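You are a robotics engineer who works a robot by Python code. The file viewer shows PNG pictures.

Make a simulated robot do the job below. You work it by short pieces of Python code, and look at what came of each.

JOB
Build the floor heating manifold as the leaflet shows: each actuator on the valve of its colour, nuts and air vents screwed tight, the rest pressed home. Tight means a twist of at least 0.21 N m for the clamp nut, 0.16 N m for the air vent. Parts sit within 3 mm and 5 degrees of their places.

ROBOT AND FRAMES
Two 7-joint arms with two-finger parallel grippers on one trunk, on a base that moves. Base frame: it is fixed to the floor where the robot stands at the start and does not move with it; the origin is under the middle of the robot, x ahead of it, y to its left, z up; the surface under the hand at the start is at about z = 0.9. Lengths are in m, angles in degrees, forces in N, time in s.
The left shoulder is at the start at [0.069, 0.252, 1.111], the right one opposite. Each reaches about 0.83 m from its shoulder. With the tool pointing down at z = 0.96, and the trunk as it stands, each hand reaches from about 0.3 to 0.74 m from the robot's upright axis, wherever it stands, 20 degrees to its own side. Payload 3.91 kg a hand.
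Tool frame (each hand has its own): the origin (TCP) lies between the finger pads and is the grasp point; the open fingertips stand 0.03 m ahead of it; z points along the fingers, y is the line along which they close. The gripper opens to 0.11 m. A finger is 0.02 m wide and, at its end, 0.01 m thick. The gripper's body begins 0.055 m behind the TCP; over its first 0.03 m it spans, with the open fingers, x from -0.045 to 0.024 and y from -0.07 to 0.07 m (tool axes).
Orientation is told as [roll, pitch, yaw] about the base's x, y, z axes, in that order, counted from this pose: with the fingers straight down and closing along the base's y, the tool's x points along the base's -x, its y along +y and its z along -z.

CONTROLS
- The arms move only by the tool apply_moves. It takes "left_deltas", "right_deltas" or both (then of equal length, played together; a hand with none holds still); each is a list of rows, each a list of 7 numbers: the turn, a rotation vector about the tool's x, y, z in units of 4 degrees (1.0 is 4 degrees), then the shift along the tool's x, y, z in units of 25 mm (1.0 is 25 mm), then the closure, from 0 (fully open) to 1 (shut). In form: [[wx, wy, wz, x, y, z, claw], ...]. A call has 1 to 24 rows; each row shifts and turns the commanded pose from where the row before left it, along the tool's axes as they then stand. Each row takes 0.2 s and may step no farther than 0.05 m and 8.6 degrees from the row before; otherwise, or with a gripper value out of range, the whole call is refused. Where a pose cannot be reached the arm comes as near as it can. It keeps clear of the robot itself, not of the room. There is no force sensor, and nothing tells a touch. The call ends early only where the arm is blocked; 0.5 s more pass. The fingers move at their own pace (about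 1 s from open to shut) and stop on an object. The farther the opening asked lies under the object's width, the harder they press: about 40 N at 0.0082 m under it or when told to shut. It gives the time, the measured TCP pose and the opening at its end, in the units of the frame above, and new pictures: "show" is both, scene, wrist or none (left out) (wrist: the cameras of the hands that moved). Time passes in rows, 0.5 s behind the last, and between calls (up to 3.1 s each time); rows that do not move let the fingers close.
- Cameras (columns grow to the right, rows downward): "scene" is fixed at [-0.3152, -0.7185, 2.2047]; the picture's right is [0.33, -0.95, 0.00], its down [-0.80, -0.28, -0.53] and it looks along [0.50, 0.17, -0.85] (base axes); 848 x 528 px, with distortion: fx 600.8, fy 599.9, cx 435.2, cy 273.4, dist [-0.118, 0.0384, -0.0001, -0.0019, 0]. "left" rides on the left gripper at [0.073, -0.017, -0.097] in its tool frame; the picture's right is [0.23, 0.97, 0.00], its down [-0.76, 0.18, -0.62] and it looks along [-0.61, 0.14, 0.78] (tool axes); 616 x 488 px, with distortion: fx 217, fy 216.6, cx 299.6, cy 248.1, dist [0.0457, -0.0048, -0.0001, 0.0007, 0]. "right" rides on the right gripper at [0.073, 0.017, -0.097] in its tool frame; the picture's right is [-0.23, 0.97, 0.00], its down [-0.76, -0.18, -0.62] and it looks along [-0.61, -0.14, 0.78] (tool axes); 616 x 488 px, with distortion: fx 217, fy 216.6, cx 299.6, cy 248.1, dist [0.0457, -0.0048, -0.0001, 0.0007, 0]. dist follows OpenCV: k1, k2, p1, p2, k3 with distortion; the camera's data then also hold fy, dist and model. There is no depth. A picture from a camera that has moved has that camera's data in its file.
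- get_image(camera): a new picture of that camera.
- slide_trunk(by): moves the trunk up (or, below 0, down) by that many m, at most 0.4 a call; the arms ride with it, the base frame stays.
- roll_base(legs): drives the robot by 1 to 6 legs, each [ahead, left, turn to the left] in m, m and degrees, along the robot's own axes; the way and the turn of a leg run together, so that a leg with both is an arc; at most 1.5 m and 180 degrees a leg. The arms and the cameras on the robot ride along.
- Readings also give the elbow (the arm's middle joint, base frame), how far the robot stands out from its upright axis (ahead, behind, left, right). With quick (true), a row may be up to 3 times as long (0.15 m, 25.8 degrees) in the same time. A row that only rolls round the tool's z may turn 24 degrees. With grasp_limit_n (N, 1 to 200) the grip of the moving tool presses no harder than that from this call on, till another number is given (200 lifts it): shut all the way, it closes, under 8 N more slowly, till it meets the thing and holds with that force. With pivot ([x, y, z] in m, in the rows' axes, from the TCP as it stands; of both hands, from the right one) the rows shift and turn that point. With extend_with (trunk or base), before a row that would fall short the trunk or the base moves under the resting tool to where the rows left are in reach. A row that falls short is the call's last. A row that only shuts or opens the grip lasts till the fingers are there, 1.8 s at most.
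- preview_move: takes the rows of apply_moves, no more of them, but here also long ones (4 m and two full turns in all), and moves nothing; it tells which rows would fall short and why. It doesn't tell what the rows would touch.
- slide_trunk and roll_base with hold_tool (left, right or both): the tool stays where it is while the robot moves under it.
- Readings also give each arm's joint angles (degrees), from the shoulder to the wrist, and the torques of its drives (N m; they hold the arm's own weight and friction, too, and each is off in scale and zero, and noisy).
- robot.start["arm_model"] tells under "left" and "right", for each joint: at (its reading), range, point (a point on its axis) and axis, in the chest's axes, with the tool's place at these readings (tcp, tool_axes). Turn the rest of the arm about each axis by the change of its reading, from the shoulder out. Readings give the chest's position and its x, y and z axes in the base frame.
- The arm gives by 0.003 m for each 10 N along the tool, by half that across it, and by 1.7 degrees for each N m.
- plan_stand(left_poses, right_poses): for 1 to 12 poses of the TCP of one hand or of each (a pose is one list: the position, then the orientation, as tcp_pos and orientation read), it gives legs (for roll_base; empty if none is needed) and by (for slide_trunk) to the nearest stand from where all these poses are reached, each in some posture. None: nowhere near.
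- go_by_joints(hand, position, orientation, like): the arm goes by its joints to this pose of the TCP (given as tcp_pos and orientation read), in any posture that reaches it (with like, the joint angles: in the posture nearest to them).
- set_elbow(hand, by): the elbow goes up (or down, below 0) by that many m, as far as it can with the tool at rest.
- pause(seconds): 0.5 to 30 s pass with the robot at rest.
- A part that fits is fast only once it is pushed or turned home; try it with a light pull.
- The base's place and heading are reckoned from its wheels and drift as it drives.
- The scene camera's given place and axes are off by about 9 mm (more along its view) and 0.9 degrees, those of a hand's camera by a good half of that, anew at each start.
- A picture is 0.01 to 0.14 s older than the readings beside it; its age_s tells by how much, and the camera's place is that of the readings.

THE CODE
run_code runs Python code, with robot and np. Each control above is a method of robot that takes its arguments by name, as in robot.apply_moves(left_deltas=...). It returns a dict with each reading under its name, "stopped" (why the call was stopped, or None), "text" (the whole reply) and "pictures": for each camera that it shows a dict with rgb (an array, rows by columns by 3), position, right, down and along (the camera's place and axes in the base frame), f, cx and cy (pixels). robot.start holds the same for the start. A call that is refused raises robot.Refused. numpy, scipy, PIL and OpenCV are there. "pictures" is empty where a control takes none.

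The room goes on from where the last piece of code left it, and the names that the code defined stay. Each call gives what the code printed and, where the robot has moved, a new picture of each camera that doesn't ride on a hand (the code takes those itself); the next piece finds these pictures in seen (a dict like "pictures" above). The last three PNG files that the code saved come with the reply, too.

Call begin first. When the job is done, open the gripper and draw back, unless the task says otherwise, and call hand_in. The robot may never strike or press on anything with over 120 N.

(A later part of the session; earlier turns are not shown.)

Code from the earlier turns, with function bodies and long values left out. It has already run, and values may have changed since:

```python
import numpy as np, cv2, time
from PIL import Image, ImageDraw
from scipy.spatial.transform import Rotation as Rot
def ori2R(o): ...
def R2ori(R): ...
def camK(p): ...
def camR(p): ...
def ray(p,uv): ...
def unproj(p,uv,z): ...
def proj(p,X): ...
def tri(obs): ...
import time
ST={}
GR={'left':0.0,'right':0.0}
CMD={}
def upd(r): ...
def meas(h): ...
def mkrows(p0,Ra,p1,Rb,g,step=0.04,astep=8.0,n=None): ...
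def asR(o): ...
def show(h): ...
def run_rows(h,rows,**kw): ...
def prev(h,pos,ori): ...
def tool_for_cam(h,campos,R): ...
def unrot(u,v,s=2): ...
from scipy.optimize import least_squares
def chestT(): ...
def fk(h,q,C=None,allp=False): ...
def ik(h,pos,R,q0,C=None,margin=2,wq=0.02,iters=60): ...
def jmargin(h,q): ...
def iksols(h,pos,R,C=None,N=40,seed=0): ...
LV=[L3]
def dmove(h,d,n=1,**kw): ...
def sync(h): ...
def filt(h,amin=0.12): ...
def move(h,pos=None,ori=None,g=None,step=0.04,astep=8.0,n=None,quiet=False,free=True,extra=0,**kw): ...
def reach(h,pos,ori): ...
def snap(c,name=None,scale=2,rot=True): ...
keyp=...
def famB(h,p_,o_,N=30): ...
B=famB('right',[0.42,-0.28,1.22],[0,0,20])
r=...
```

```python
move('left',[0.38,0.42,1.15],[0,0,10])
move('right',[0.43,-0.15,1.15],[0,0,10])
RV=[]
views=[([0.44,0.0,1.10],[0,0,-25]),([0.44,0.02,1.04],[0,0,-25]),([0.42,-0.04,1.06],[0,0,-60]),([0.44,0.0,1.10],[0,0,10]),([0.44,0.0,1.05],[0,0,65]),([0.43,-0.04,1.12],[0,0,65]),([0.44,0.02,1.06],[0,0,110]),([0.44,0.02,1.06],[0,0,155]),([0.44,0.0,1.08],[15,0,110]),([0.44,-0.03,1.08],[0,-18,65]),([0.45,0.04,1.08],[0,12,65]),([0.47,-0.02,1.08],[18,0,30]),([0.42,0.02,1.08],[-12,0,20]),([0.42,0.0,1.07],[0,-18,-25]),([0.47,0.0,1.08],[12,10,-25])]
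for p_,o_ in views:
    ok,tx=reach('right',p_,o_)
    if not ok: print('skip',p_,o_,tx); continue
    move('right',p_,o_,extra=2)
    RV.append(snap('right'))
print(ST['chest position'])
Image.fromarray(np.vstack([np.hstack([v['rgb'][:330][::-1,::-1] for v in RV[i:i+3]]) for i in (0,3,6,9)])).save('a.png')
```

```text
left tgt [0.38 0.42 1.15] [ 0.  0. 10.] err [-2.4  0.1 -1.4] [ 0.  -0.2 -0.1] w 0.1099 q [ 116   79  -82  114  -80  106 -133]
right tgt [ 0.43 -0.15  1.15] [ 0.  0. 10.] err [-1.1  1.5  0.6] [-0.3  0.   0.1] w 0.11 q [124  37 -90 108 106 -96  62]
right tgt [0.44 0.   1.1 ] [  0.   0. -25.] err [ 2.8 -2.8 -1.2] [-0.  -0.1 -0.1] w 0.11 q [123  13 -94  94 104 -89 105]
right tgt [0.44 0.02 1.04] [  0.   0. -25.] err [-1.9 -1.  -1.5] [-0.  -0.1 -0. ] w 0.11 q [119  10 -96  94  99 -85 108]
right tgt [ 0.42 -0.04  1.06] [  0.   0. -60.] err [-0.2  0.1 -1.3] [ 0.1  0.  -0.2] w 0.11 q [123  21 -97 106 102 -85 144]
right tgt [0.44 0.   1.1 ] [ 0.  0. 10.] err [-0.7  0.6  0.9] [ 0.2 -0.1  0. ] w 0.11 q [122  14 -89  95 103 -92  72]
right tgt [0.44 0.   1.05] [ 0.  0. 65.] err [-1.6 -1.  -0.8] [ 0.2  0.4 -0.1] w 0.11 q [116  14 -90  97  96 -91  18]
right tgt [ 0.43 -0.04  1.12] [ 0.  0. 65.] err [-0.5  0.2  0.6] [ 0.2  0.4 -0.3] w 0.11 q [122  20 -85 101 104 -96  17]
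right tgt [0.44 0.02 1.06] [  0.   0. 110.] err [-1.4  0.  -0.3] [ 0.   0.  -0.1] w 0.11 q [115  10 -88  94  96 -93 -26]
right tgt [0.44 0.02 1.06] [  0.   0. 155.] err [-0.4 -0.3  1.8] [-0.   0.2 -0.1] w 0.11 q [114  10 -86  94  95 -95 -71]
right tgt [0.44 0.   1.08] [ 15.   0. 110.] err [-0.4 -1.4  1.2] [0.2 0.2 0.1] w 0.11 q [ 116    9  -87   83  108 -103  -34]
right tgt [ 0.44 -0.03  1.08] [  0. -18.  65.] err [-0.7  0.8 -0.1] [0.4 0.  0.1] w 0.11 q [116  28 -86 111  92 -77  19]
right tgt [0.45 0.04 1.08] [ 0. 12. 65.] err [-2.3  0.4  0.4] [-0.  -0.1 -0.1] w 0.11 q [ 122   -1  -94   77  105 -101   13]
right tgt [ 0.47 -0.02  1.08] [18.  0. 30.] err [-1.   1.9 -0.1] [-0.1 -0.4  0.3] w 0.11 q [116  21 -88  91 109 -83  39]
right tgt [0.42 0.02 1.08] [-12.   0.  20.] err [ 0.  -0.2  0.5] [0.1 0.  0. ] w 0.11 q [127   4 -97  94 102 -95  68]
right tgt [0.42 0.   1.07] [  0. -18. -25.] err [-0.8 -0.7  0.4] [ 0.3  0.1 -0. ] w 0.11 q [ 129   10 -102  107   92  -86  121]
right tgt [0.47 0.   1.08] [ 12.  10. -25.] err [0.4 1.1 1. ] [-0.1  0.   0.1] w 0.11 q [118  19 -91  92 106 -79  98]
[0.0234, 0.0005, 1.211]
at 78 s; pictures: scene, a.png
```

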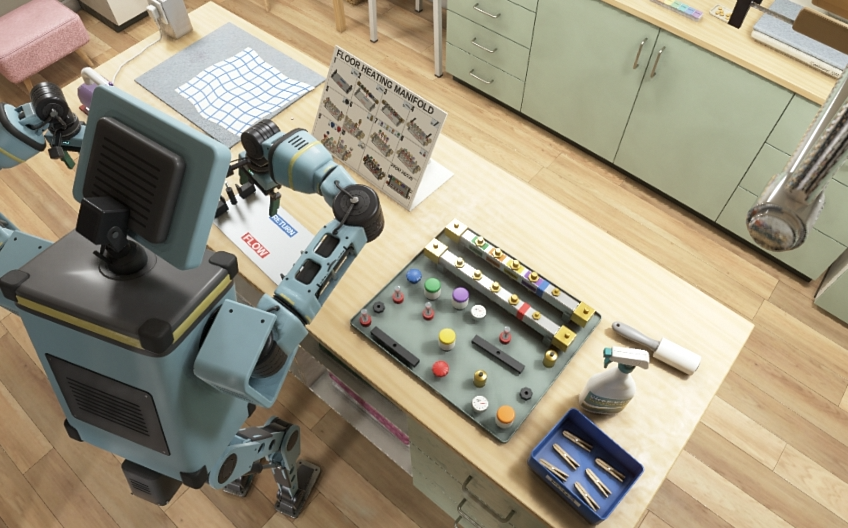

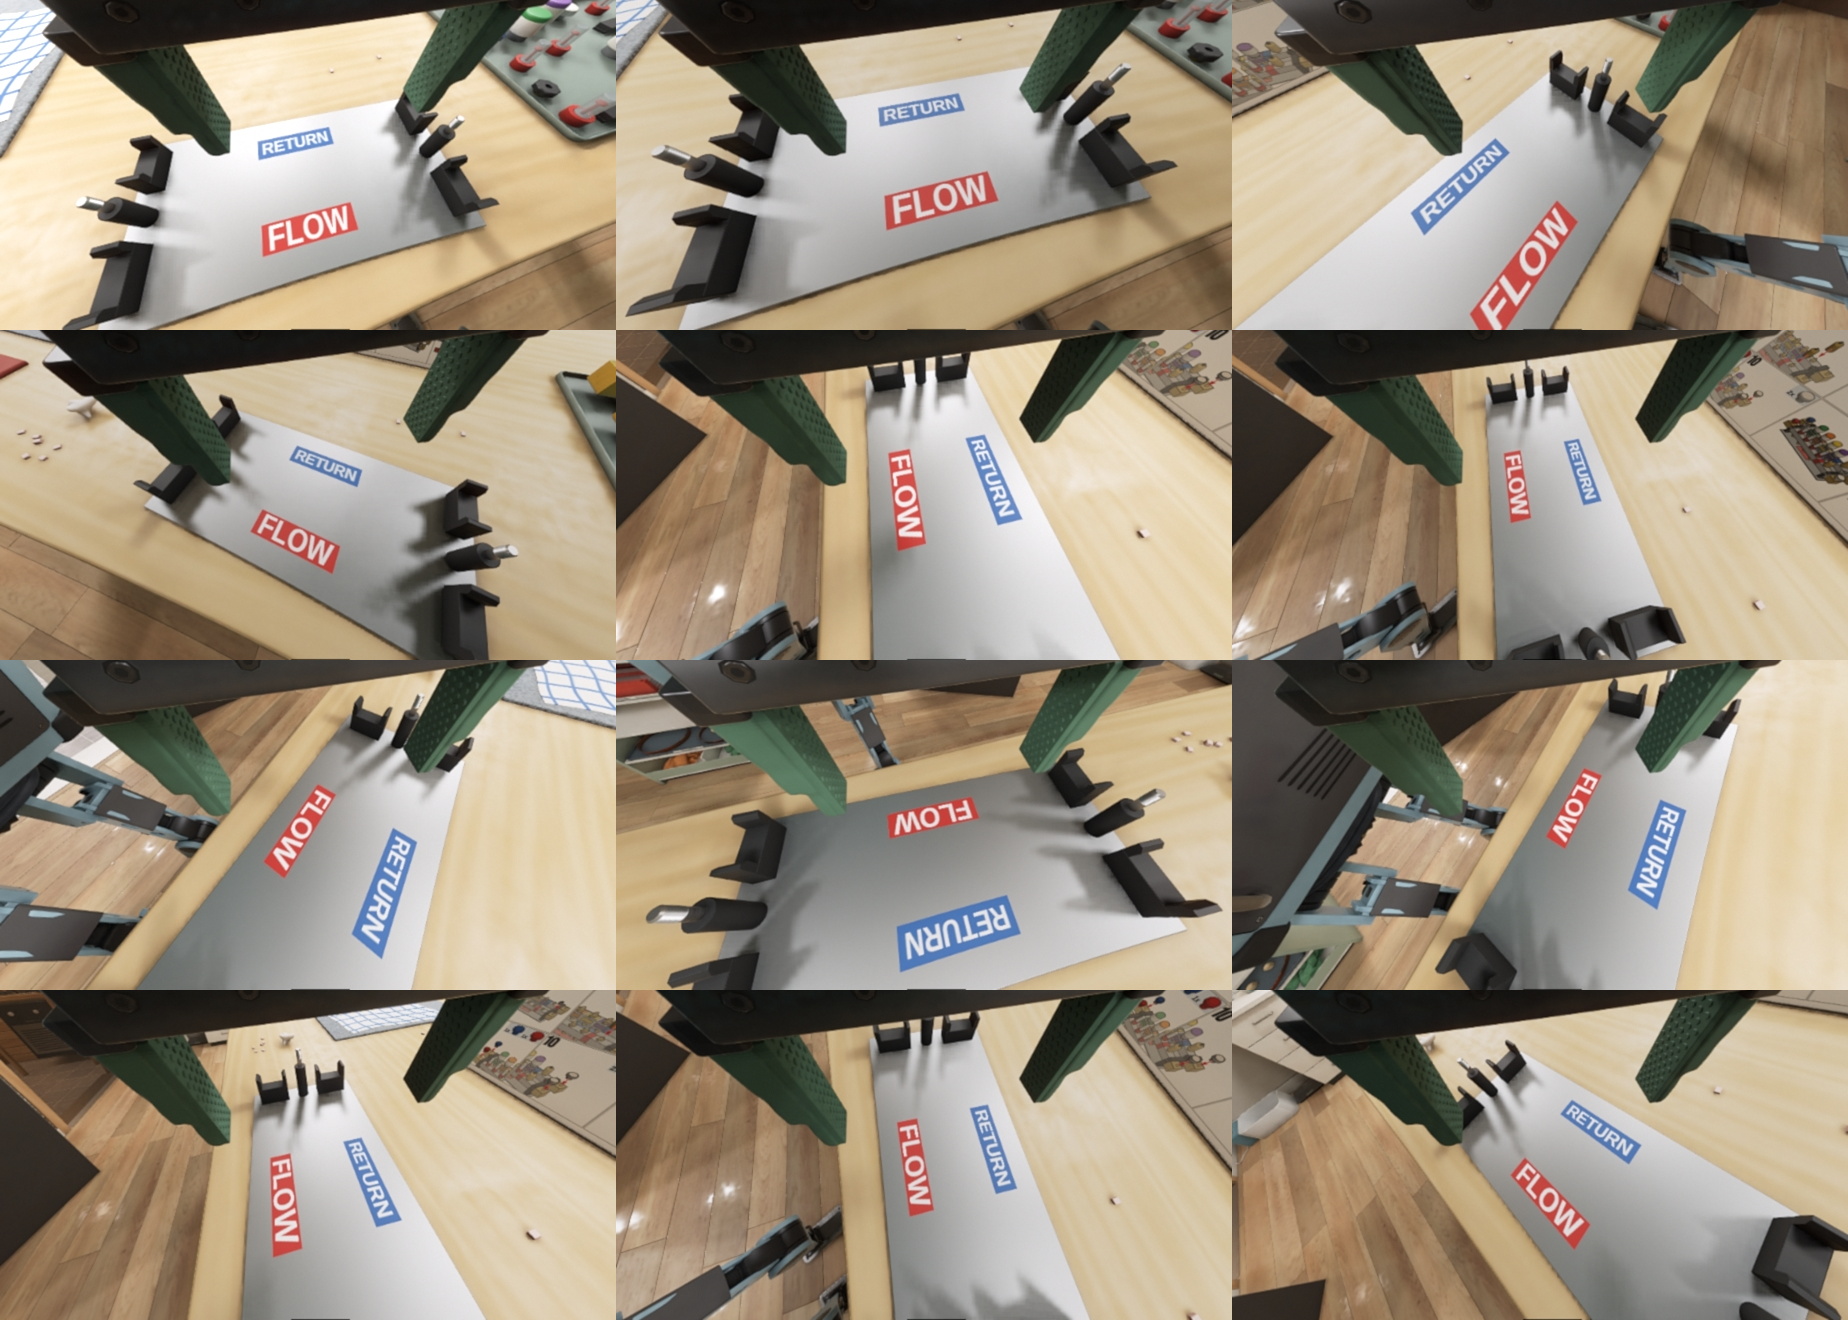

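```python
lib5=r'''
from scipy.ndimage import map_coordinates, gaussian_filter1d
def rz(a): return Rot.from_euler('z',a,degrees=True).as_matrix()
def ortho(p,c,z,yaw=0,size=(0.2,0.2),res=0.0005):
    # picture up = direction yaw ; right = yaw-90
    W=int(size[0]/res);H=int(size[1]/res)
    u,v=np.meshgrid((np.arange(W)-(W-1)/2)*res,(np.arange(H)-(H-1)/2)*res)
    R=rz(yaw); X=np.array([c[0],c[1],z])+(-v)[...,None]*R[:,0]+(-u)[...,None]*R[:,1]
    uv=fproj(p,X.reshape(-1,3)).reshape(H,W,2).astype(np.float32)
    return cv2.remap(p['rgb'],uv[...,0],uv[...,1],cv2.INTER_CUBIC),X,uv
def fproj(p,X):
    c=(np.asarray(X,float).reshape(-1,3)-p['position'])@camR(p)
    z=np.maximum(c[:,2],1e-4); x=c[:,0]/z;y=c[:,1]/z;r2=np.minimum(x*x+y*y,6);k1,k2,p1,p2,k3=p['dist']
    f=1+k1*r2+k2*r2*r2
    return np.c_[p['f']*(x*f+2*p1*x*y+p2*(r2+2*x*x))+p['cx'],p['fy']*(y*f+p1*(r2+2*y*y)+2*p2*x*y)+p['cy']]
def withpose(p,pos,R):
    q=dict(p); q['position']=np.array(pos); q['right'],q['down'],q['along']=R[:,0],R[:,1],R[:,2]; return q
def edge_search(img,uv,nrm,rng=3.0,sign=0,sig=0.6):
    s=np.arange(-rng-1,rng+1.01,0.25)
    P=uv[:,None,:]+s[None,:,None]*nrm[:,None,:]
    if img.ndim==2: img=img[...,None]
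    V=np.stack([map_coordinates(img[...,k],[P[...,1],P[...,0]],order=1,mode='nearest') for k in range(img.shape[2])],-1)
    G=gaussian_filter1d(V,sig/0.25,axis=1,order=1)*4
    G=np.linalg.norm(G,axis=2) if sign==0 else sign*G[...,0]
    Gi=G[:,4:-4]; j=Gi.argmax(1)+4; I=np.arange(len(uv))
    a,b,c=G[I,j-1],G[I,j],G[I,j+1]; den=a-2*b+c
    off=np.where(den<-1e-9,0.5*(a-c)/np.minimum(den,-1e-9),0)
    ok=(b>=a)&(b>=c)&(uv[:,0]>3)&(uv[:,1]>4)&(uv[:,0]<img.shape[1]-4)&(uv[:,1]<img.shape[0]-4)
    return s[j]+0.25*np.clip(off,-1,1),np.where(ok,b,0)
'''
open('lib5.py','w').write(lib5); exec(lib5)
def label_corners(p,col):
    im,X,uv=ortho(p,(0.45,0.02),0.903,-25,(0.2,0.22),0.0005)
    f=im.astype(float)
    ch=(f[...,0]-f[...,1])/(f.sum(2)+30) if col=='r' else (f[...,2]-f[...,0])/(f.sum(2)+30)
    m=(ch>(0.17 if col=='r' else 0.1)).astype(np.uint8)
    m=cv2.morphologyEx(m,cv2.MORPH_CLOSE,np.ones((9,9),np.uint8))
    cs,_=cv2.findContours(m,cv2.RETR_EXTERNAL,cv2.CHAIN_APPROX_NONE)
    if not cs: return None
    cnt=max(cs,key=cv2.contourArea); rect=cv2.minAreaRect(cnt)
    if cv2.contourArea(cnt)<0.88*rect[1][0]*rect[1][1]: return None
    b=cv2.boxPoints(rect); cc=b.mean(0)
    b=b[np.argsort(np.arctan2(*(b-cc).T[::-1]))]  # TL,TR,BR,BL
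    W=np.array([[map_coordinates(X[...,k],[[y],[x]],order=1)[0] for k in range(3)] for x,y in b])
    return W,np.array(sorted(rect[1]))*0.5
for V,nm in((RV,'R'),(LV,'L')):
    for i,p in enumerate(V):
        out=[]
        for col in 'rb':
            a=label_corners(p,col); p['lab'+col]=a
            out.append(None if a is None else (a[0].mean(0)[:2].round(4),a[1].round(1)))
        print(nm,i,out)
```

```text
R 0 [(array([0.4097, 0.0313]), array([ 26.2, 103.1])), (array([ 0.4995, -0.012 ]), array([ 25.8, 102.7]))]
R 1 [(array([0.4082, 0.03  ]), array([ 26.4, 103.7])), (array([ 0.4986, -0.0138]), array([ 25.6, 103. ]))]
R 2 [None, (array([ 0.5024, -0.0044]), array([ 26.1, 103.9]))]
R 3 [(array([0.4115, 0.0265]), array([ 26.3, 103.1])), (array([ 0.5007, -0.0166]), array([ 25.6, 102.2]))]
R 4 [None, (array([ 0.509 , -0.0219]), array([ 26. , 102.7]))]
R 5 [None, (array([ 0.5066, -0.0214]), array([ 25.7, 101.5]))]
R 6 [(array([0.4242, 0.0245]), array([ 27.1, 104.1])), (array([ 0.5147, -0.0191]), array([ 26.8, 103.6]))]
R 7 [(array([0.4277, 0.0285]), array([ 27. , 104.2])), (array([ 0.5177, -0.0147]), array([ 27.1, 104.1]))]
R 8 [None, (array([ 0.5154, -0.0191]), array([ 26.7, 102.3]))]
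R 9 [None, (array([ 0.5044, -0.0227]), array([ 25.7, 101.1]))]
R 10 [None, (array([ 0.509 , -0.0219]), array([ 26.1, 103.6]))]
R 11 [None, (array([ 0.5011, -0.0207]), array([ 26. , 102.1]))]
R 12 [None, (array([ 0.5011, -0.0179]), array([ 25.1, 102.2]))]
R 13 [(array([0.4082, 0.0315]), array([ 26. , 102.2])), (array([ 0.4967, -0.0112]), array([ 25.5, 101.6]))]
R 14 [(array([0.4084, 0.0305]), array([ 26.7, 103.6])), (array([ 0.4983, -0.0128]), array([ 26. , 103.1]))]
L 0 [(array([0.4125, 0.0342]), array([ 25.5, 101.5])), (array([ 0.5015, -0.0073]), array([ 25. , 100.5]))]
L 1 [(array([0.4118, 0.0339]), array([ 25.5, 101.5])), (array([ 0.5009, -0.0076]), array([ 25. , 100.5]))]
L 2 [(array([0.4121, 0.0346]), array([ 25.5, 101. ])), (array([ 0.5012, -0.0069]), array([ 25., 100.]))]
L 3 [None, (array([ 0.5048, -0.008 ]), array([ 24.5, 100. ]))]
L 4 [None, (array([ 0.4991, -0.0114]), array([ 25., 100.]))]
L 5 [(array([0.4121, 0.0263]), array([ 26.5, 101. ])), (array([ 0.501 , -0.0156]), array([ 25., 101.]))]
L 6 [(array([0.4145, 0.0231]), array([ 26.5, 103. ])), (array([ 0.5077, -0.0114]), array([26.7, 87. ]))]
L 7 [(array([0.4108, 0.027 ]), array([ 26.5, 102. ])), (array([ 0.5004, -0.0145]), array([ 26. , 101.5]))]
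L 8 [None, (array([ 0.4998, -0.0115]), array([ 24.5, 100.5]))]
L 9 [(array([0.4113, 0.0317]), array([ 25.5, 101. ])), (array([ 0.5   , -0.0094]), array([ 25. , 100.5]))]
L 10 [None, (array([ 0.5011, -0.0077]), array([24.5, 99.5]))]
L 11 [(array([0.4117, 0.0326]), array([ 26.5, 102. ])), None]
at 78 s; pictures: none, as the robot has not moved
```

```python
NOM={}
for h,V in (('right',RV),('left',LV)):
    ts=[];Rs=[]
    for p in V:
        pm=np.array(p['st'][h+'_tcp_pos']);Rm=ori2R(p['st'][h+'_orientation']); p['meas']=(pm,Rm); p['cam']=h
        ts.append(Rm.T@(p['position']-pm)); Rs.append(Rm.T@camR(p))
    NOM[h]=(np.mean(ts,0),Rot.from_matrix(Rs).mean().as_matrix()); print(h,NOM[h][0],np.std(ts,0))
def rect_pts(cx,cy,a,b,n=(14,4)):
    P=[];N=[]
    for s in(-1,1):
        for t in np.linspace(-0.9,0.9,n[0]): P.append([cx+s*a,cy+t*b,0]);N.append([s,0,0])
        for t in np.linspace(-0.6,0.6,n[1]): P.append([cx+t*a,cy+s*b,0]);N.append([0,s,0])
    return np.array(P,float),np.array(N,float)
def img_normal(p,X,T):
    uv=fproj(p,X); t=fproj(p,X+T*1e-4)-uv; t/=np.linalg.norm(t,axis=1,keepdims=True)+1e-12
    return uv,np.c_[t[:,1],-t[:,0]]
def label_edges(p):
    a=p['labb'] if p['labb'] is not None and p['labb'][1][1]>95 else None
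    R=rz(-25)
    if a is not None: c=a[0].mean(0)-R[:,0]*0.05
    else: c=p['labr'][0].mean(0)+R[:,0]*0.05
    f=p['rgb'].astype(float); out=[]
    for k,(cx,ch) in enumerate(((-0.05,-f[...,1]+0.5*f[...,0]),(0.05,-f[...,0]+0.5*f[...,2]))):
        P,N=rect_pts(cx,0,0.013,0.051); X=c+P@R.T; Nw=N@R.T
        uv,nr=img_normal(p,X,np.cross(Nw,[0,0,1])); sg=np.sign(((fproj(p,X+Nw*1e-4)-uv)*nr).sum(1)); nr*=sg[:,None]
        s,g=edge_search(ch,uv+nr*0.8,nr,2.5,sign=-1)
        ok=g>0.5*np.median(g)
        out.append((uv+nr*(s[:,None]+0.8),nr,ok))
    return [np.concatenate(z) for z in zip(*out)]
ALL=[('right',p) for p in RV]+[('left',p) for p in LV]
for h,p in ALL: p['E']=label_edges(p)
def campose(h,tp,tR,he):
    t,R=NOM[h]; return tp+tR@(t+he[:3]), tR@R@Rot.from_rotvec(he[3:]).as_matrix()
def unpack(x): return {'right':x[0:6],'left':x[6:12]},x[12:16],x[16:19],x[19:].reshape(-1,6)
def res(x):
    he,pl,lab,pv=unpack(x); out=[]
    P=np.r_[rect_pts(-lab[2],0,lab[0],lab[1])[0],rect_pts(lab[2],0,lab[0],lab[1])[0]]
    N=np.r_[rect_pts(0,0,1,1)[1],rect_pts(0,0,1,1)[1]]
    R=rz(pl[3]); X=pl[:3]+P@R.T; Nw=N@R.T
    for (h,p),d in zip(ALL,pv):
        tp=p['meas'][0]+d[:3]; tR=Rot.from_rotvec(d[3:]).as_matrix()@p['meas'][1]
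        q=withpose(p,*campose(h,tp,tR,he[h]))
        uv,nr=img_normal(q,X,np.cross(Nw,[0,0,1])); e,_,ok=p['E']
        out.append(((uv-e)*nr).sum(1)*ok/0.3); out.append(d[:3]/0.0007); out.append(d[3:]/np.radians(0.1))
    for h in he: out.append(he[h][:3]/0.005); out.append(he[h][3:]/np.radians(0.6))
    return np.concatenate(out)
x0=np.r_[np.zeros(12),0.456,0.008,0.903,-25,0.013,0.051,0.05,np.zeros(6*len(ALL))]
t0=time.time()
sol=least_squares(res,x0,loss='soft_l1',f_scale=1.5,x_scale=np.r_[np.ones(12)*1e-3,1e-3,1e-3,1e-3,0.1,np.ones(3+6*len(ALL))*1e-3],max_nfev=15)
he,pl,lab,pv=unpack(sol.x)
print(time.time()-t0,{h:(he[h][:3]*1000,np.degrees(he[h][3:])) for h in he},pl,lab)
cov=np.linalg.inv(sol.jac.T@sol.jac); print(np.sqrt(np.diag(cov))[:19]*1000)
print(np.c_[pv[:,:3]*1000,np.degrees(pv[:,3:])].round(2))
rr=sol.fun[:-12].reshape(len(ALL),-1)[:,:-6]*0.3; print(np.median(np.abs(rr),1))
```

```text
right [ 0.0727  0.0164 -0.0973] [0.001  0.0009 0.0006]
left [ 0.0733 -0.0173 -0.0974] [0.0007 0.0007 0.0008]
39.55861759185791 {'right': (array([-7.8389,  3.2959,  2.8476]), array([-0.1331,  0.2005, -0.2959])), 'left': (array([-5.1598, -0.0519, -0.9195]), array([-0.1255, -0.1868,  0.1488]))} [  0.4618   0.0094   0.9038 -25.2913] [0.0132 0.0511 0.0492]
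[  0.5993   0.5484   1.4467   1.3344   2.6182   2.931    0.6443   0.6542   1.5195   1.6071   2.7023   2.9982   0.3082   0.2765   1.0513 207.5465   0.0661
   0.2527   0.244 ]
[[-0.3  -0.77 -0.23 -0.02  0.    0.01]
 [ 0.79 -0.53 -1.47 -0.01 -0.    0.02]
 [-1.41 -2.07 -0.42 -0.03  0.02  0.03]
 [-0.3  -1.21  0.23 -0.02 -0.    0.02]
 [-0.52  0.75  0.39  0.   -0.    0.03]
 [-1.27 -0.65  0.75 -0.01  0.01  0.02]
 [-1.19  0.65 -0.6   0.01  0.01  0.04]
 [-2.08 -0.02 -1.77  0.    0.02  0.04]
 [-2.88  0.12  0.69  0.    0.03  0.01]
 [-0.05  0.18  0.28  0.   -0.   -0.01]
 [-0.68 -0.34  0.33 -0.01  0.    0.02]
 [ 0.17 -0.18  0.35 -0.01 -0.01  0.01]
 [-0.42 -0.61  0.59 -0.02 -0.    0.02]
 [ 2.03 -0.52 -0.14 -0.01 -0.02  0.01]
 [ 0.78  0.39  0.11  0.   -0.02  0.02]
 [-0.2  -1.5   0.03 -0.02  0.   -0.01]
 [ 0.06 -0.14  0.21 -0.   -0.01 -0.04]
 [ 0.5  -0.13 -0.21 -0.   -0.01  0.  ]
 [-0.1   0.72 -0.17  0.01  0.   -0.01]
 [-0.7   0.69  0.48  0.01  0.01 -0.02]
 [-0.3   2.44 -0.66  0.03  0.   -0.02]
 [ 1.57  1.19 -0.37  0.02 -0.02 -0.04]
 [ 1.56 -0.02  0.52 -0.01 -0.03  0.  ]
 [ 0.12  0.52  0.24  0.   -0.01 -0.01]
 [ 0.33 -0.87 -0.05 -0.01 -0.01 -0.03]
 [-0.36  0.    0.3   0.   -0.   -0.03]
 [ 0.37  0.87 -0.35  0.01 -0.01 -0.02]]
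[0.1163 0.1202 0.1076 0.1328 0.1736 0.1566 0.1283 0.104  0.0968 0.1712 0.1722 0.1374 0.1829 0.1194 0.1128 0.1006 0.1671 0.1482 0.1227 0.1499 0.1786 0.1249
 0.1052 0.1477 0.1429 0.1452 0.0881]
at 78 s; pictures: none, as the robot has not moved
```

```python
NOMt={'right':np.array([0.073,0.017,-0.097]),'left':np.array([0.073,-0.017,-0.097])}
for h in NOM: NOM[h]=(NOMt[h],NOM[h][1])
def tool_from_cam(h,p):
    R=camR(p)@NOM[h][1].T; return np.array(p['position'])-R@NOM[h][0],R
for h,p in ALL:
    p['fc']=tool_from_cam(h,p)
    if h=='right':
        T=fk(h,p['st'][h+'_joint angles'],None)
        print(((p['fc'][0]-p['cmd'][0])*1000).round(1),((p['meas'][0]-p['cmd'][0])*1000).round(1),np.degrees(Rot.from_matrix(p['fc'][1]@p['cmd'][1].T).as_rotvec()).round(2),np.degrees(Rot.from_matrix(p['meas'][1]@p['cmd'][1].T).as_rotvec()).round(2))
def res2(x,key,sp=0.0007,sa=0.1):
    he,pl,lab,pv=unpack(x); out=[]
    P=np.r_[rect_pts(-lab[2],0,lab[0],lab[1])[0],rect_pts(lab[2],0,lab[0],lab[1])[0]]
    N=np.r_[rect_pts(0,0,1,1)[1],rect_pts(0,0,1,1)[1]]
    R=rz(pl[3]); X=pl[:3]+P@R.T; Nw=N@R.T; Tw=np.cross(Nw,[0,0,1])
    for (h,p),d in zip(ALL,pv):
        b=p.get(key,p['fc'])
        tp=b[0]+d[:3]; tR=Rot.from_rotvec(d[3:]).as_matrix()@b[1]
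        q=withpose(p,*campose(h,tp,tR,he[h]))
        uv,nr=img_normal(q,X,Tw); e,_,ok=p['E']
        out.append(((uv-e)*nr).sum(1)*ok/0.3); out.append(d[:3]/sp); out.append(d[3:]/np.radians(sa))
    for h in he: out.append(he[h][:3]/0.005); out.append(he[h][3:]/np.radians(0.6))
    return np.concatenate(out)
from scipy.sparse import lil_matrix
m=len(res2(x0,'fc')); per=(m-12)//len(ALL); sp=lil_matrix((m,len(x0)),dtype=int); sp[:,:19]=1
for i in range(len(ALL)): sp[i*per:(i+1)*per,19+6*i:25+6*i]=1
from scipy.optimize._numdiff import approx_derivative, group_columns
grp=group_columns(sp)
def solve(key,x,**kw):
    f=lambda x:res2(x,key,**kw)
    return least_squares(f,x,jac=lambda x:approx_derivative(f,x,sparsity=(sp,grp),method='2-point').toarray(),loss='soft_l1',f_scale=1.5,x_scale='jac',max_nfev=15)
for key in ['fc','cmd']:
    s2=solve(key,sol.x); he,pl,lab,pv=unpack(s2.x)
    print(key,s2.cost,{h:(he[h][:3]*1000,np.degrees(he[h][3:])) for h in he},pl,lab)
    print(pv[:15,:3].std(0)*1000,pv[15:,:3].std(0)*1000)
```

```text
[ 2.5 -3.1 -0.8] [ 1.9 -1.9 -0.8] [-0.02 -0.17 -0.2 ] [-0.03 -0.06 -0.07]
[-1.  -2.5 -1.4] [-1.4 -0.8 -1.1] [-0.04 -0.05 -0.04] [-0.03 -0.07 -0.  ]
[-1.  -0.6 -0.3] [-0.2  0.1 -1. ] [ 0.29 -0.09 -0.1 ] [ 0.07  0.04 -0.16]
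[ 1.  -0.7  0.6] [-0.6  0.5  0.7] [ 0.18 -0.09 -0.01] [ 0.18 -0.05  0.  ]
[ 0.1 -1.2  0.7] [-1.4 -0.9 -0.7] [ 0.15  0.28 -0.04] [ 0.15  0.31 -0.09]
[-1.1 -1.   1.1] [-0.4  0.2  0.5] [ 0.15  0.3  -0.11] [ 0.15  0.32 -0.26]
[-0.8 -0.1  0.5] [-1.2  0.  -0.3] [ 0.12 -0.01 -0.  ] [ 0.    0.   -0.09]
[-0.5 -2.   0.4] [-0.4 -0.3  1.6] [-0.02  0.11 -0.03] [-0.01  0.2  -0.09]
[-0.7 -1.   0.9] [-0.4 -1.2  1.1] [ 0.21  0.14 -0.03] [0.14 0.14 0.09]
[-0.9 -0.3  0.2] [-0.6  0.7 -0.1] [0.3  0.07 0.06] [0.31 0.04 0.05]
[-0.9 -0.7  1.4] [-2.   0.4  0.4] [-0.02 -0.14 -0.08] [-0.04 -0.08 -0.07]
[0.2 0.3 0.2] [-0.9  1.7 -0.1] [-0.16 -0.25  0.22] [-0.1  -0.36  0.26]
[ 0.3 -0.5  1.1] [ 0.  -0.2  0.4] [ 0.03  0.01 -0.02] [0.08 0.03 0.  ]
[ 1.4 -1.7  0.7] [-0.7 -0.6  0.4] [ 0.27  0.12 -0.07] [ 0.23  0.09 -0.03]
[1.7 0.4 1.2] [0.4 1.  0.9] [-0.1   0.04  0.17] [-0.08  0.04  0.1 ]
fc 342.0455587515379 {'right': (array([-7.9764,  4.2965,  5.314 ]), array([-0.38  ,  0.1137, -0.7394])), 'left': (array([-5.5135,  1.0776,  1.5229]), array([-0.2335, -0.4351, -0.1767]))} [  0.4623   0.0089   0.9043 -25.0573] [0.0131 0.0506 0.0488]
[0.675  0.7276 0.4143] [0.2441 0.4907 0.5257]
cmd 356.46205196698315 {'right': (array([-8.755 ,  4.5927,  6.9087]), array([-0.4658,  0.1084, -0.6843])), 'left': (array([-5.7651,  1.7622,  3.6729]), array([-0.2757, -0.4662, -0.1927]))} [  0.4625   0.0098   0.9043 -25.0642] [0.013  0.0502 0.0485]
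[0.8407 0.8012 0.8089] [0.3261 0.4232 0.4834]
at 78 s; pictures: none, as the robot has not moved
```

```python
HE={h:he[h].copy() for h in he}
s2=solve('fc',sol.x); he,pl,lab,pv=unpack(s2.x); HE={h:he[h].copy() for h in he}
def grip(h,w,**kw):
    GR[h]=float(np.clip(1-w/0.11,0,1))
    r=run_rows(h,[[0,0,0,0,0,0,GR[h]]],**kw); return ST[h+'_gripper_width']
move('right',[0.45,0.0,1.05],[0,0,-25],extra=1)
FV=[]
for w in [0.11,0.07,0.035,0.004]:
    print(grip('right',w)); upd(robot.pause(seconds=0.5)); p=snap('right'); p['w']=ST['right_gripper_width']; FV.append(p)
grip('right',0.11)
def toolcam(h,p): return withpose(p,*campose(h,np.zeros(3),np.eye(3),HE[h]))
def crop(p,box,s=4,pts=None,lines=None,rot=True,gamma=1.0):
    x0,y0,x1,y1=box
    a=p['rgb'][y0:y1,x0:x1]
    if gamma!=1: a=(255*(a/255.)**gamma).astype(np.uint8)
    im=Image.fromarray(a).resize(((x1-x0)*s,(y1-y0)*s),Image.BICUBIC); d=ImageDraw.Draw(im)
    f=lambda uv:((uv[0]-x0+0.5)*s-0.5,(uv[1]-y0+0.5)*s-0.5)
    for uv in (pts if pts is not None else []):
        x,y=f(uv); d.ellipse([x-1.5,y-1.5,x+1.5,y+1.5],fill=(255,0,255))
    for L in (lines or []): d.line([f(uv) for uv in L],fill=(0,255,255),width=1)
    return im.rotate(180) if rot else im
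ims=[]
for p in FV:
    q=toolcam('right',p); L=[]
    for s in(-1,1):
        y=s*p['w']/2
        L.append(fproj(q,[[0.01,y,0],[0.01,y,0.03],[-0.01,y,0.03],[-0.01,y,0]]))
        L.append(fproj(q,[[0.01,y,0.03],[0.01,y+s*0.01,0.03]]))
    ims.append(np.array(crop(p,(150,150,450,260),5,lines=L,gamma=0.7)))
Image.fromarray(np.vstack(ims[:2])).save('a.png');Image.fromarray(np.vstack(ims[2:])).save('b.png')
```

```text
right tgt [0.45 0.   1.05] [  0.   0. -25.] err [0.3 1.4 0.7] [0.1 0.2 0. ] w 0.11 q [123  13 -99  94 103 -84 105]
0.11
0.0699
0.0352
0.0041
at 85 s; pictures: scene, a.png, b.png
```

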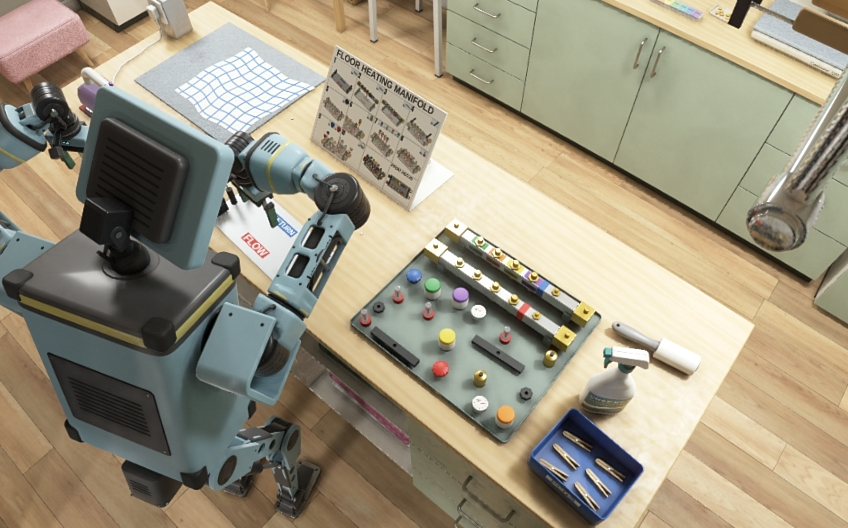

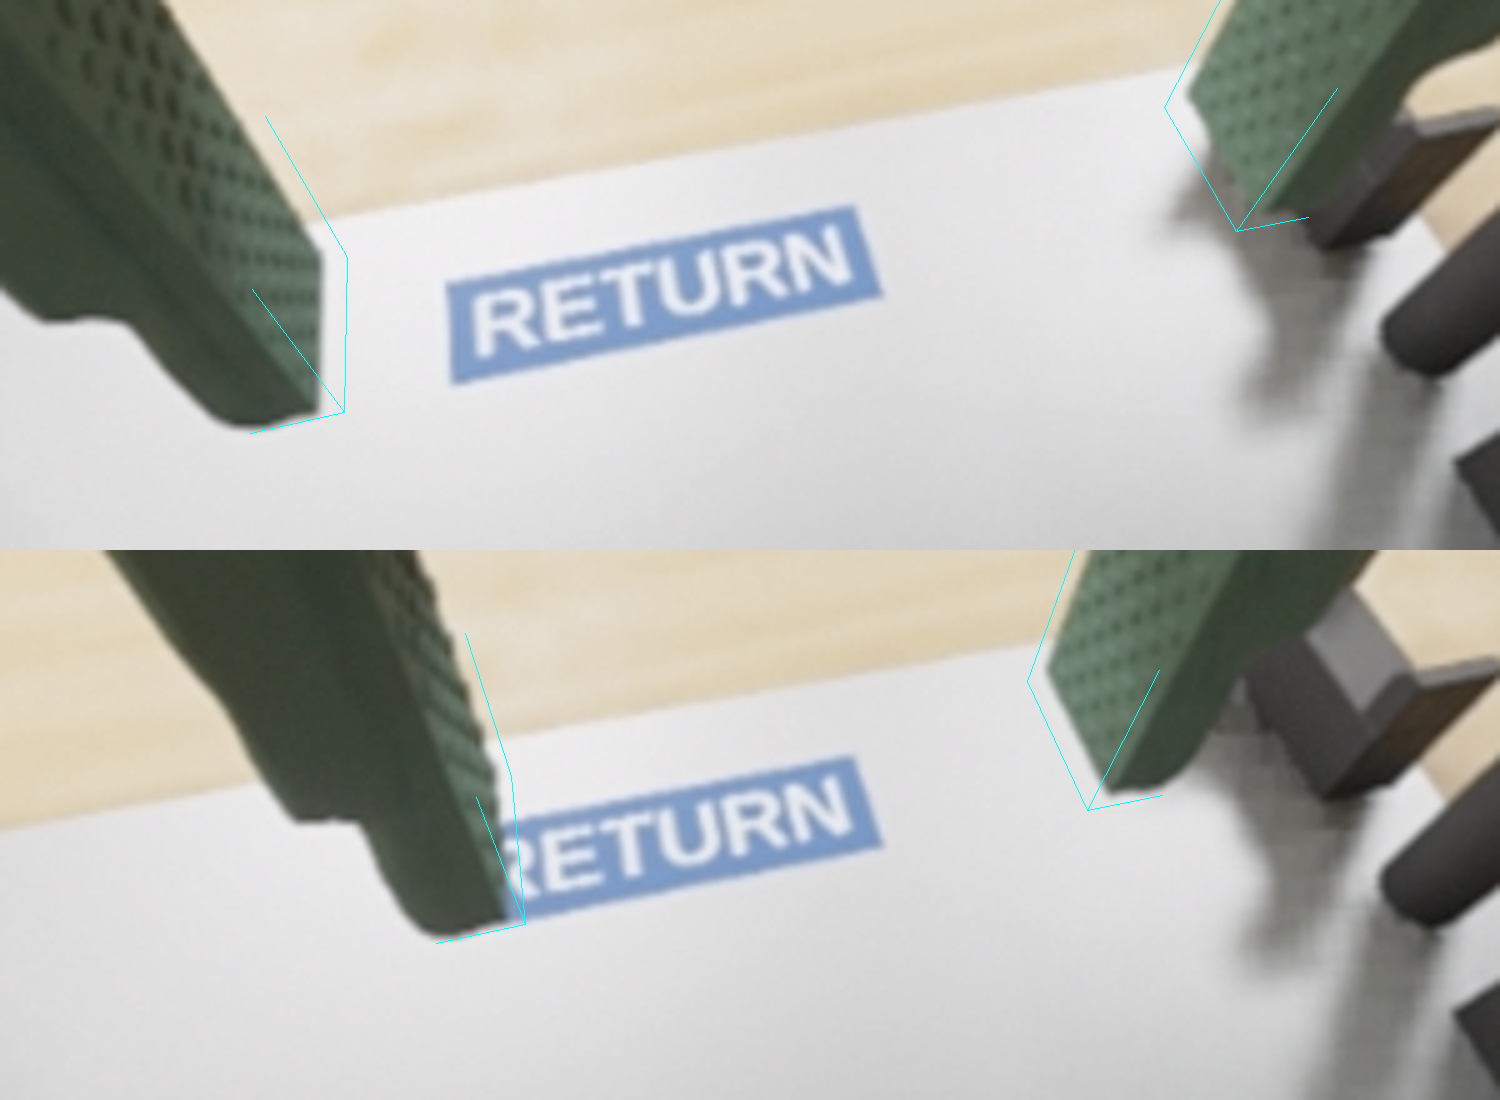

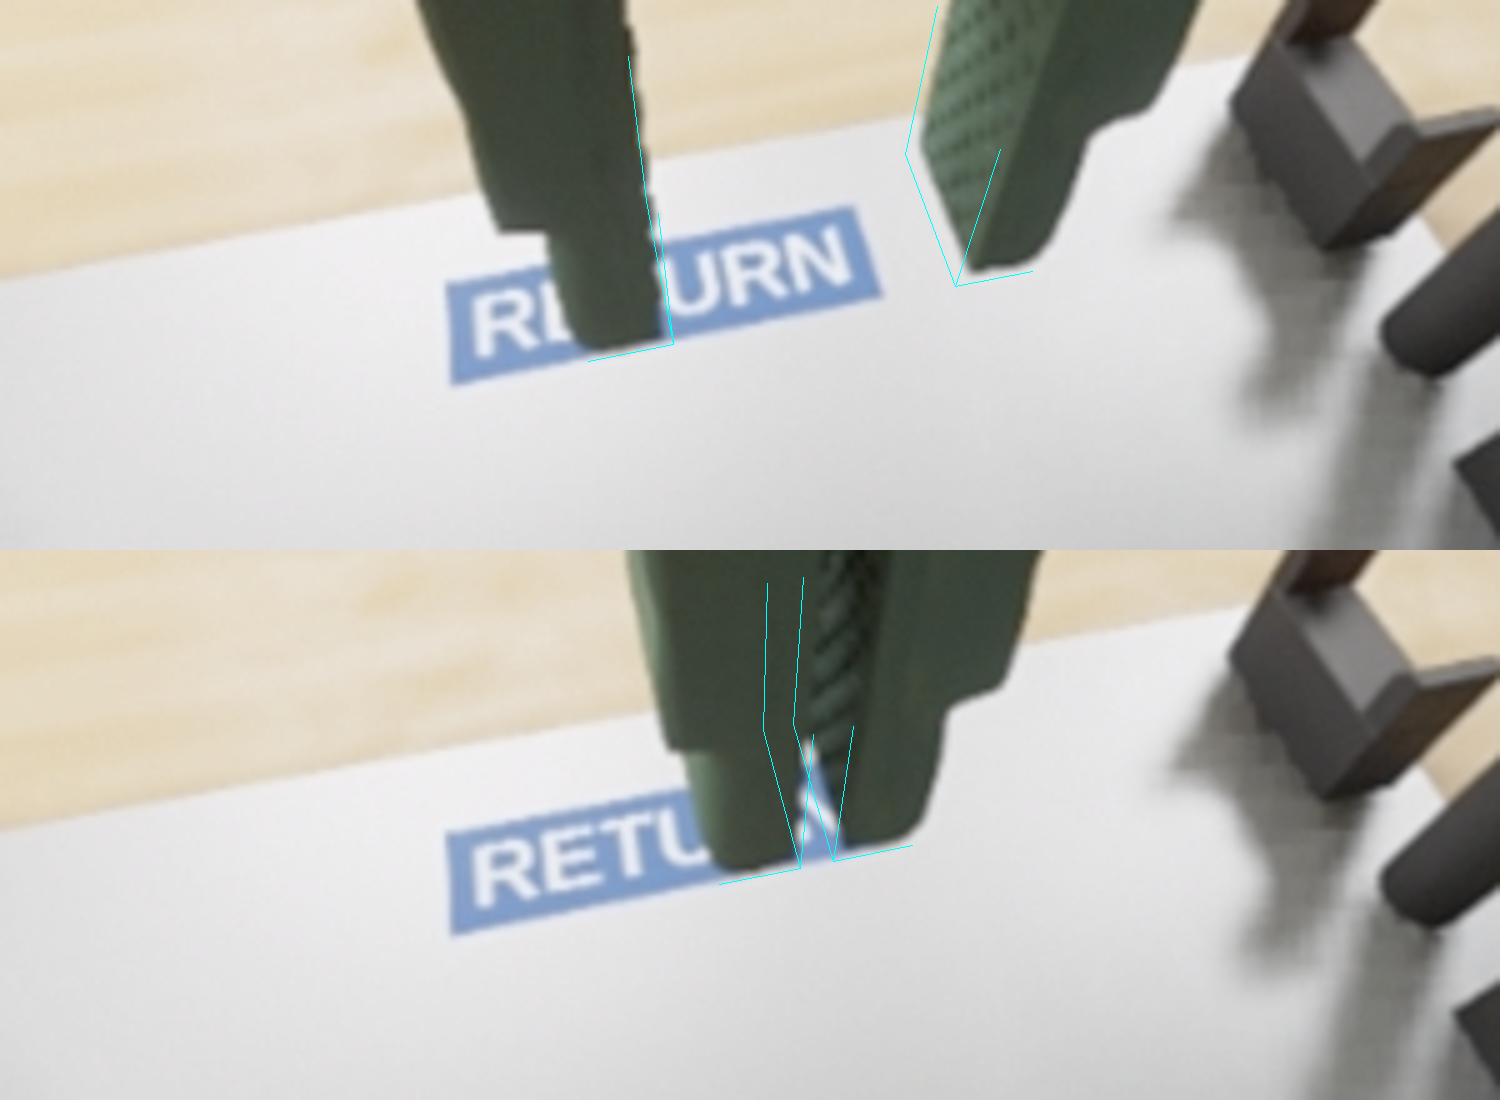

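```python
def uncrop(x,y,box,s,rot=True):
    x0,y0,x1,y1=box
    if rot: x=(x1-x0)*s-1-x; y=(y1-y0)*s-1-y
    return np.array([x0+(x+0.5)/s-0.5,y0+(y+0.5)/s-0.5])
box=(150,150,450,260)
# (view, side, near?, x,y)
FO=[(0,1,1,318,412),(0,1,-1,322,258),(0,-1,-1,1188,93),(0,-1,1,1262,212),(1,1,1,503,368),(1,-1,1,1110,243),(1,-1,-1,1047,118),(2,1,1,660,338),(2,-1,1,972,272),(2,-1,-1,921,143),(3,1,1,797,316),(3,-1,1,845,302)]
def fres(x,HEr):
    q=withpose(FV[0],*campose('right',np.zeros(3),np.eye(3),HEr)); out=[]
    for i,s,nr,a,b in FO:
        out.append(fproj(q,[x[0]+nr*x[3],x[1]+s*(FV[i]['w']/2+x[4]),x[2]])[0]-uncrop(a,b,box,5))
    return np.concatenate(out)
s=least_squares(lambda x:fres(x,HE['right']),[0,0,0.03,0.01,0],x_scale=1e-3); print(s.x*1000,s.fun.round(1))
# more views with different heights
RV2=[]
for p_,o_ in [([0.42,0.0,1.22],[0,0,-25]),([0.44,0.0,0.97],[0,0,-25]),([0.44,0.0,1.22],[0,0,65]),([0.47,0.03,1.0],[0,0,65]),([0.44,0.0,1.2],[0,0,140]),([0.46,0.0,0.98],[0,0,155]),([0.45,0.0,1.06],[0,-30,65]),([0.46,0.0,1.06],[0,-28,-25]),([0.45,0.0,1.08],[0,25,155]),([0.45,0.0,1.08],[25,0,-25]),([0.43,0.0,1.08],[-20,0,-25])]:
    ok,tx=reach('right',p_,o_)
    if not ok: print('skip',p_,o_,tx[:120]); continue
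    if CMD['right'][0][2]<1.05: move('right',CMD['right'][0]+[0,0,0.08],quiet=True)
    if p_[2]<1.05: move('right',np.array(p_)+[0,0,0.08],o_,quiet=True)
    move('right',p_,o_,extra=2)
    RV2.append(snap('right'))
```

```text
[ 2.0136  0.3168 24.3488  9.5682  1.0097] [ 0.4  0.6  0.1  0.9 -0.3 -0.3 -0.3 -1.  -0.5 -0.3  0.1 -0.8 -0.1 -0.4 -0.1  0.1  0.  -0.5  0.  -0.   0.6  1.2  0.   0.4]
right tgt [0.42 0.   1.22] [  0.   0. -25.] err [-0.4 -1.3  2.7] [ 0.1  0.3 -0.1] w 0.1099 q [135  12 -86  89 116 -99 105]
right tgt [0.44 0.   0.97] [  0.   0. -25.] err [-3.2  0.5 -1.9] [0.1 0.3 0. ] w 0.1099 q [ 116   12 -104   97   95  -76  108]
right tgt [0.44 0.   1.22] [ 0.  0. 65.] err [-0.4 -1.  -2.1] [0.1 0.  0.1] w 0.1099 q [ 133   11  -84   85  112 -102   12]
right tgt [0.47 0.03 1.  ] [ 0.  0. 65.] err [-1.2 -3.1 -0.3] [-0.2 -0.1  0. ] w 0.1099 q [114   8 -98  86  95 -83  13]
right tgt [0.44 0.   1.2 ] [  0.   0. 140.] err [0.6 2.7 0.9] [-0.1 -0.1  0.2] w 0.1099 q [ 130   11  -83   86  110 -102  -61]
right tgt [0.46 0.   0.98] [  0.   0. 155.] err [2.8 0.9 0.3] [-0.3  0.  -0.3] w 0.1099 q [110  12 -96  91  90 -85 -76]
right tgt [0.45 0.   1.06] [  0. -30.  65.] err [ 0.1 -1.1  0.3] [ 0.1  0.  -0. ] w 0.1099 q [112  29 -88 113  83 -64  22]
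right tgt [0.46 0.   1.06] [  0. -28. -25.] err [-0.9 -0.4  0.4] [-0.2 -0.1 -0. ] w 0.1099 q [ 117    8  -92  104   72 -101  118]
skip [0.45, 0.0, 1.08] [0, 25, 155] right hand would fall short: row 4, 5, 6, 7, 8, 9 (row 4: joint 6, 7 at its end (1 is at the shoulder); short by 0.003 m
right tgt [0.45 0.   1.08] [ 25.   0. -25.] err [ 1.8 -1.  -1. ] [0.1 0.  0.2] w 0.1099 q [105  26 -76 110  82 -79 109]
right tgt [0.43 0.   1.08] [-20.   0. -25.] err [-0.5  0.2  1.3] [ 0.2 -0.1  0.1] w 0.1099 q [ 121    3  -94   83  107 -108  105]
at 111 s; pictures: scene
```

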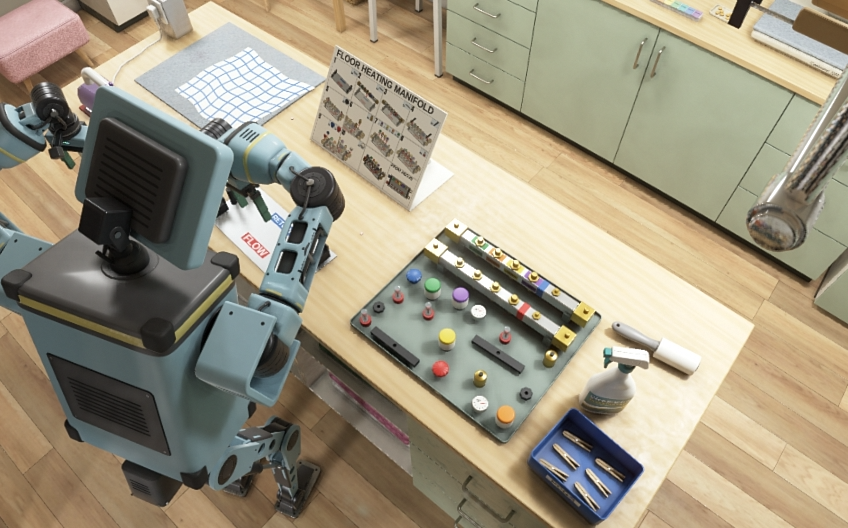

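```python
def cal(p,src='fc'):
    h=p['cam']
    if 'fc' not in p: p['fc']=tool_from_cam(h,p)
    if 'cmd' in p:
        tp=0.4*p['fc'][0]+0.25*p['meas'][0]+0.35*p['cmd'][0]
    else: tp=0.6*p['fc'][0]+0.4*p['meas'][0]
    tR=Rot.from_matrix([p['fc'][1],p['meas'][1]]).mean().as_matrix()
    p['tp']=(tp,tR)
    q=withpose(p,*campose(h,tp,tR,HE[h])); return q
def label_edges2(p,pl,lab):
    q=cal(p); f=p['rgb'].astype(float); R=rz(pl[3]); c=pl[:3].copy()
    for it,rng in enumerate((3.0,2.0,1.5)):
        out=[];A=[];B=[]
        for k,(cx,ch) in enumerate(((-lab[2],-f[...,1]+0.6*f[...,0]),(lab[2],-f[...,0]+0.6*f[...,2]))):
            P,N=rect_pts(cx,0,lab[0],lab[1]); X=c+P@R.T; Nw=N@R.T
            uv,nr=img_normal(q,X,np.cross(Nw,[0,0,1])); sg=np.sign(((fproj(q,X+Nw*1e-4)-uv)*nr).sum(1)); nr*=sg[:,None]
            s,g=edge_search(ch,uv+nr*0.5,nr,rng,sign=-1); s=s+0.5
            pi=np.round(uv+nr*(s[:,None]+2.5)).astype(int); pi=np.clip(pi,0,[615,487]); outc=f[pi[:,1],pi[:,0]]
            ok=(g>0.5*np.median(g))&(outc.min(1)>70)&(g>3)
            out.append((uv+nr*s[:,None],nr,ok))
            J=np.stack([((fproj(q,X+np.eye(3)[j]*1e-4)-uv)*nr).sum(1)/1e-4 for j in range(2)],1)
            A.append(J[ok]);B.append(s[ok])
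        A=np.vstack(A);B=np.concatenate(B)
        c[:2]+=least_squares(lambda d:A@d*1e-3-B,[0,0],loss='soft_l1',f_scale=0.3).x*1e-3
    return [np.concatenate(z) for z in zip(*out)]
ALL=[('right',p) for p in RV+RV2+FV[:1]]+[('left',p) for p in LV]
for h,p in ALL: p['E']=label_edges2(p,pl,lab)
NG=25
def unpack(x): return {'right':x[0:6],'left':x[6:12]},x[12:16],x[16:19],x[NG:].reshape(-1,6)
def res3(x,sz=0.05,sp=0.0006,sa=0.08):
    he,pl,lab,pv=unpack(x); out=[]; bias=x[19]; fx=x[20:25]
    P=np.r_[rect_pts(-lab[2],0,lab[0],lab[1])[0],rect_pts(lab[2],0,lab[0],lab[1])[0]]
    N=np.r_[rect_pts(0,0,1,1)[1],rect_pts(0,0,1,1)[1]]
    R=rz(pl[3]); X=pl[:3]+P@R.T
    for (h,p),d in zip(ALL,pv):
        b=p['tp']; tp=b[0]+d[:3]; tR=Rot.from_rotvec(d[3:]).as_matrix()@b[1]
        q=withpose(p,*campose(h,tp,tR,he[h])); uv=fproj(q,X); e,nr,ok=p['E']
        out.append((((uv-e)*nr).sum(1)+bias)*ok/0.3); out.append(d[:3]/sp); out.append(d[3:]/np.radians(sa))
    for h in he: out.append(he[h][:3]/0.006); out.append(he[h][3:]/np.radians(0.6))
    out.append(fres(fx,he['right'])/0.6); out.append([fx[0]/(sz/3),fx[1]/(sz/5),(fx[2]-0.03)/sz,fx[4]/0.001])
    return np.concatenate(out)
x0=np.r_[HE['right'],HE['left'],pl,lab,0,0,0,0.03,0.01,0,np.zeros(6*len(ALL))]
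m=len(res3(x0)); per=72+6; sp=lil_matrix((m,len(x0)),dtype=int); sp[:,:NG]=1
for i in range(len(ALL)): sp[i*per:(i+1)*per,NG+6*i:NG+6+6*i]=1
grp=group_columns(sp)
SOL={}
for sz in (0.05,0.001):
    f=lambda x:res3(x,sz)
    s3=least_squares(f,x0,jac=lambda x:approx_derivative(f,x,sparsity=(sp,grp),method='2-point').toarray(),loss='soft_l1',f_scale=1.5,x_scale='jac',max_nfev=20)
    he,pl_,lab_,pv=unpack(s3.x); SOL[sz]=s3.x
    print(sz,s3.cost,{h:(he[h][:3]*1000,np.degrees(he[h][3:])) for h in he},pl_,lab_,s3.x[19],s3.x[20:25]*1000)
    print(pv[:26,:3].std(0)*1000,np.sqrt(np.diag(np.linalg.inv(s3.jac.T@s3.jac)))[:15]*1000)
```

```text
0.05 461.7589473932789 {'right': (array([-9.425 ,  4.4154,  9.8775]), array([-0.4485, -0.0863, -0.5245])), 'left': (array([-6.7679,  2.1908,  6.1821]), array([-0.1467, -0.7147, -0.0055]))} [  0.4622   0.0096   0.9044 -25.3433] [0.013  0.0499 0.048 ] -0.12745349343858556 [ 0.6138  0.0316 28.7062  9.5156  0.9777]
[0.5025 0.3757 0.3733] [0.2989 0.3244 0.6548 0.8356 1.4524 1.4776 0.4727 0.5265 0.7148 1.4632 1.8001 1.7396 0.1623 0.1554 0.6108]
0.001 462.58563641961416 {'right': (array([-9.5422,  4.4327, 10.106 ]), array([-0.4421, -0.087 , -0.5316])), 'left': (array([-6.8196,  2.183 ,  6.4296]), array([-0.1464, -0.7104, -0.0095]))} [  0.4622   0.0096   0.9043 -25.3375] [0.013  0.0498 0.0479] -0.12749683244903334 [ 0.1915 -0.029  29.4941  9.5707  1.1441]
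[0.5017 0.3835 0.3683] [0.2734 0.2704 0.5811 0.8155 1.4298 1.4728 0.4693 0.5254 0.6502 1.4624 1.8042 1.7467 0.1601 0.1506 0.5692]
at 111 s; pictures: none, as the robot has not moved
```

```python
he,pl,lab,pv=unpack(SOL[0.001]); HE={h:he[h].copy() for h in he}
for (h,p),d in zip(ALL,pv):
    b=p['tp']; p['q']=withpose(p,*campose(h,b[0]+d[:3],Rot.from_rotvec(d[3:]).as_matrix()@b[1],HE[h]))
PL=pl.copy()
import pickle
pickle.dump(dict(HE=HE,NOM=NOM,PL=PL),open('calib.pkl','wb'))
def P2W(X,pl=None):
    pl=PL if pl is None else pl
    return np.array(X,float)@rz(pl[3]).T+pl[:3]
def W2P(X,pl=None):
    pl=PL if pl is None else pl
    return (np.array(X,float)-pl[:3])@rz(pl[3])
def vcam(q,target,fov_m=0.1,size=600,up=(0,0,1),gamma=1.0):
    # virtual pinhole view looking at target
    o=q['position']; a=np.array(target)-o; D=np.linalg.norm(a); a/=D
    r=np.cross(a,up); r/=np.linalg.norm(r); d=np.cross(a,r)
    W,H=(size,size) if np.isscalar(size) else size
    f=W*D/fov_m
    v=dict(position=o,right=r,down=d,along=a,f=f,fy=f,cx=(W-1)/2,cy=(H-1)/2,dist=np.zeros(5))
    x,y=np.meshgrid((np.arange(W)-v['cx'])/f,(np.arange(H)-v['cy'])/f)
    uv=fproj(q,(o+a+x[...,None]*r+y[...,None]*d).reshape(-1,3)).reshape(H,W,2).astype(np.float32)
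    im=cv2.remap(q['rgb'],uv[...,0],uv[...,1],cv2.INTER_CUBIC)
    if gamma!=1: im=(255*(im/255.)**gamma).astype(np.uint8)
    v['rgb']=im; return v
def draw(v,lines=(),pts=(),col=(0,255,255),im=None):
    im=v['rgb'].copy() if im is None else im
    for L in lines:
        cv2.polylines(im,[np.round(fproj(v,L)*16).astype(np.int32)],False,col,1,cv2.LINE_AA,4)
    for X in pts:
        u=fproj(v,X)[0]; cv2.circle(im,tuple(np.round(u*16).astype(int).tolist()),24,(255,0,255),-1,cv2.LINE_AA,4)
    return im
def tile(ims,name,cols=None):
    cols=cols or len(ims); ims=list(ims)
    while len(ims)%cols: ims.append(np.zeros_like(ims[0]))
    Image.fromarray(np.vstack([np.hstack(ims[i:i+cols]) for i in range(0,len(ims),cols)])).save(name+'.png')
VA=[vcam(p['q'],P2W([0,-0.17,0.035]),0.2,(900,600),gamma=0.55) for p in (RV[1],RV[7],RV[3],RV[11])]
tile([v['rgb'] for v in VA],'a',2)
```

```text
at 111 s; pictures: a.png
```

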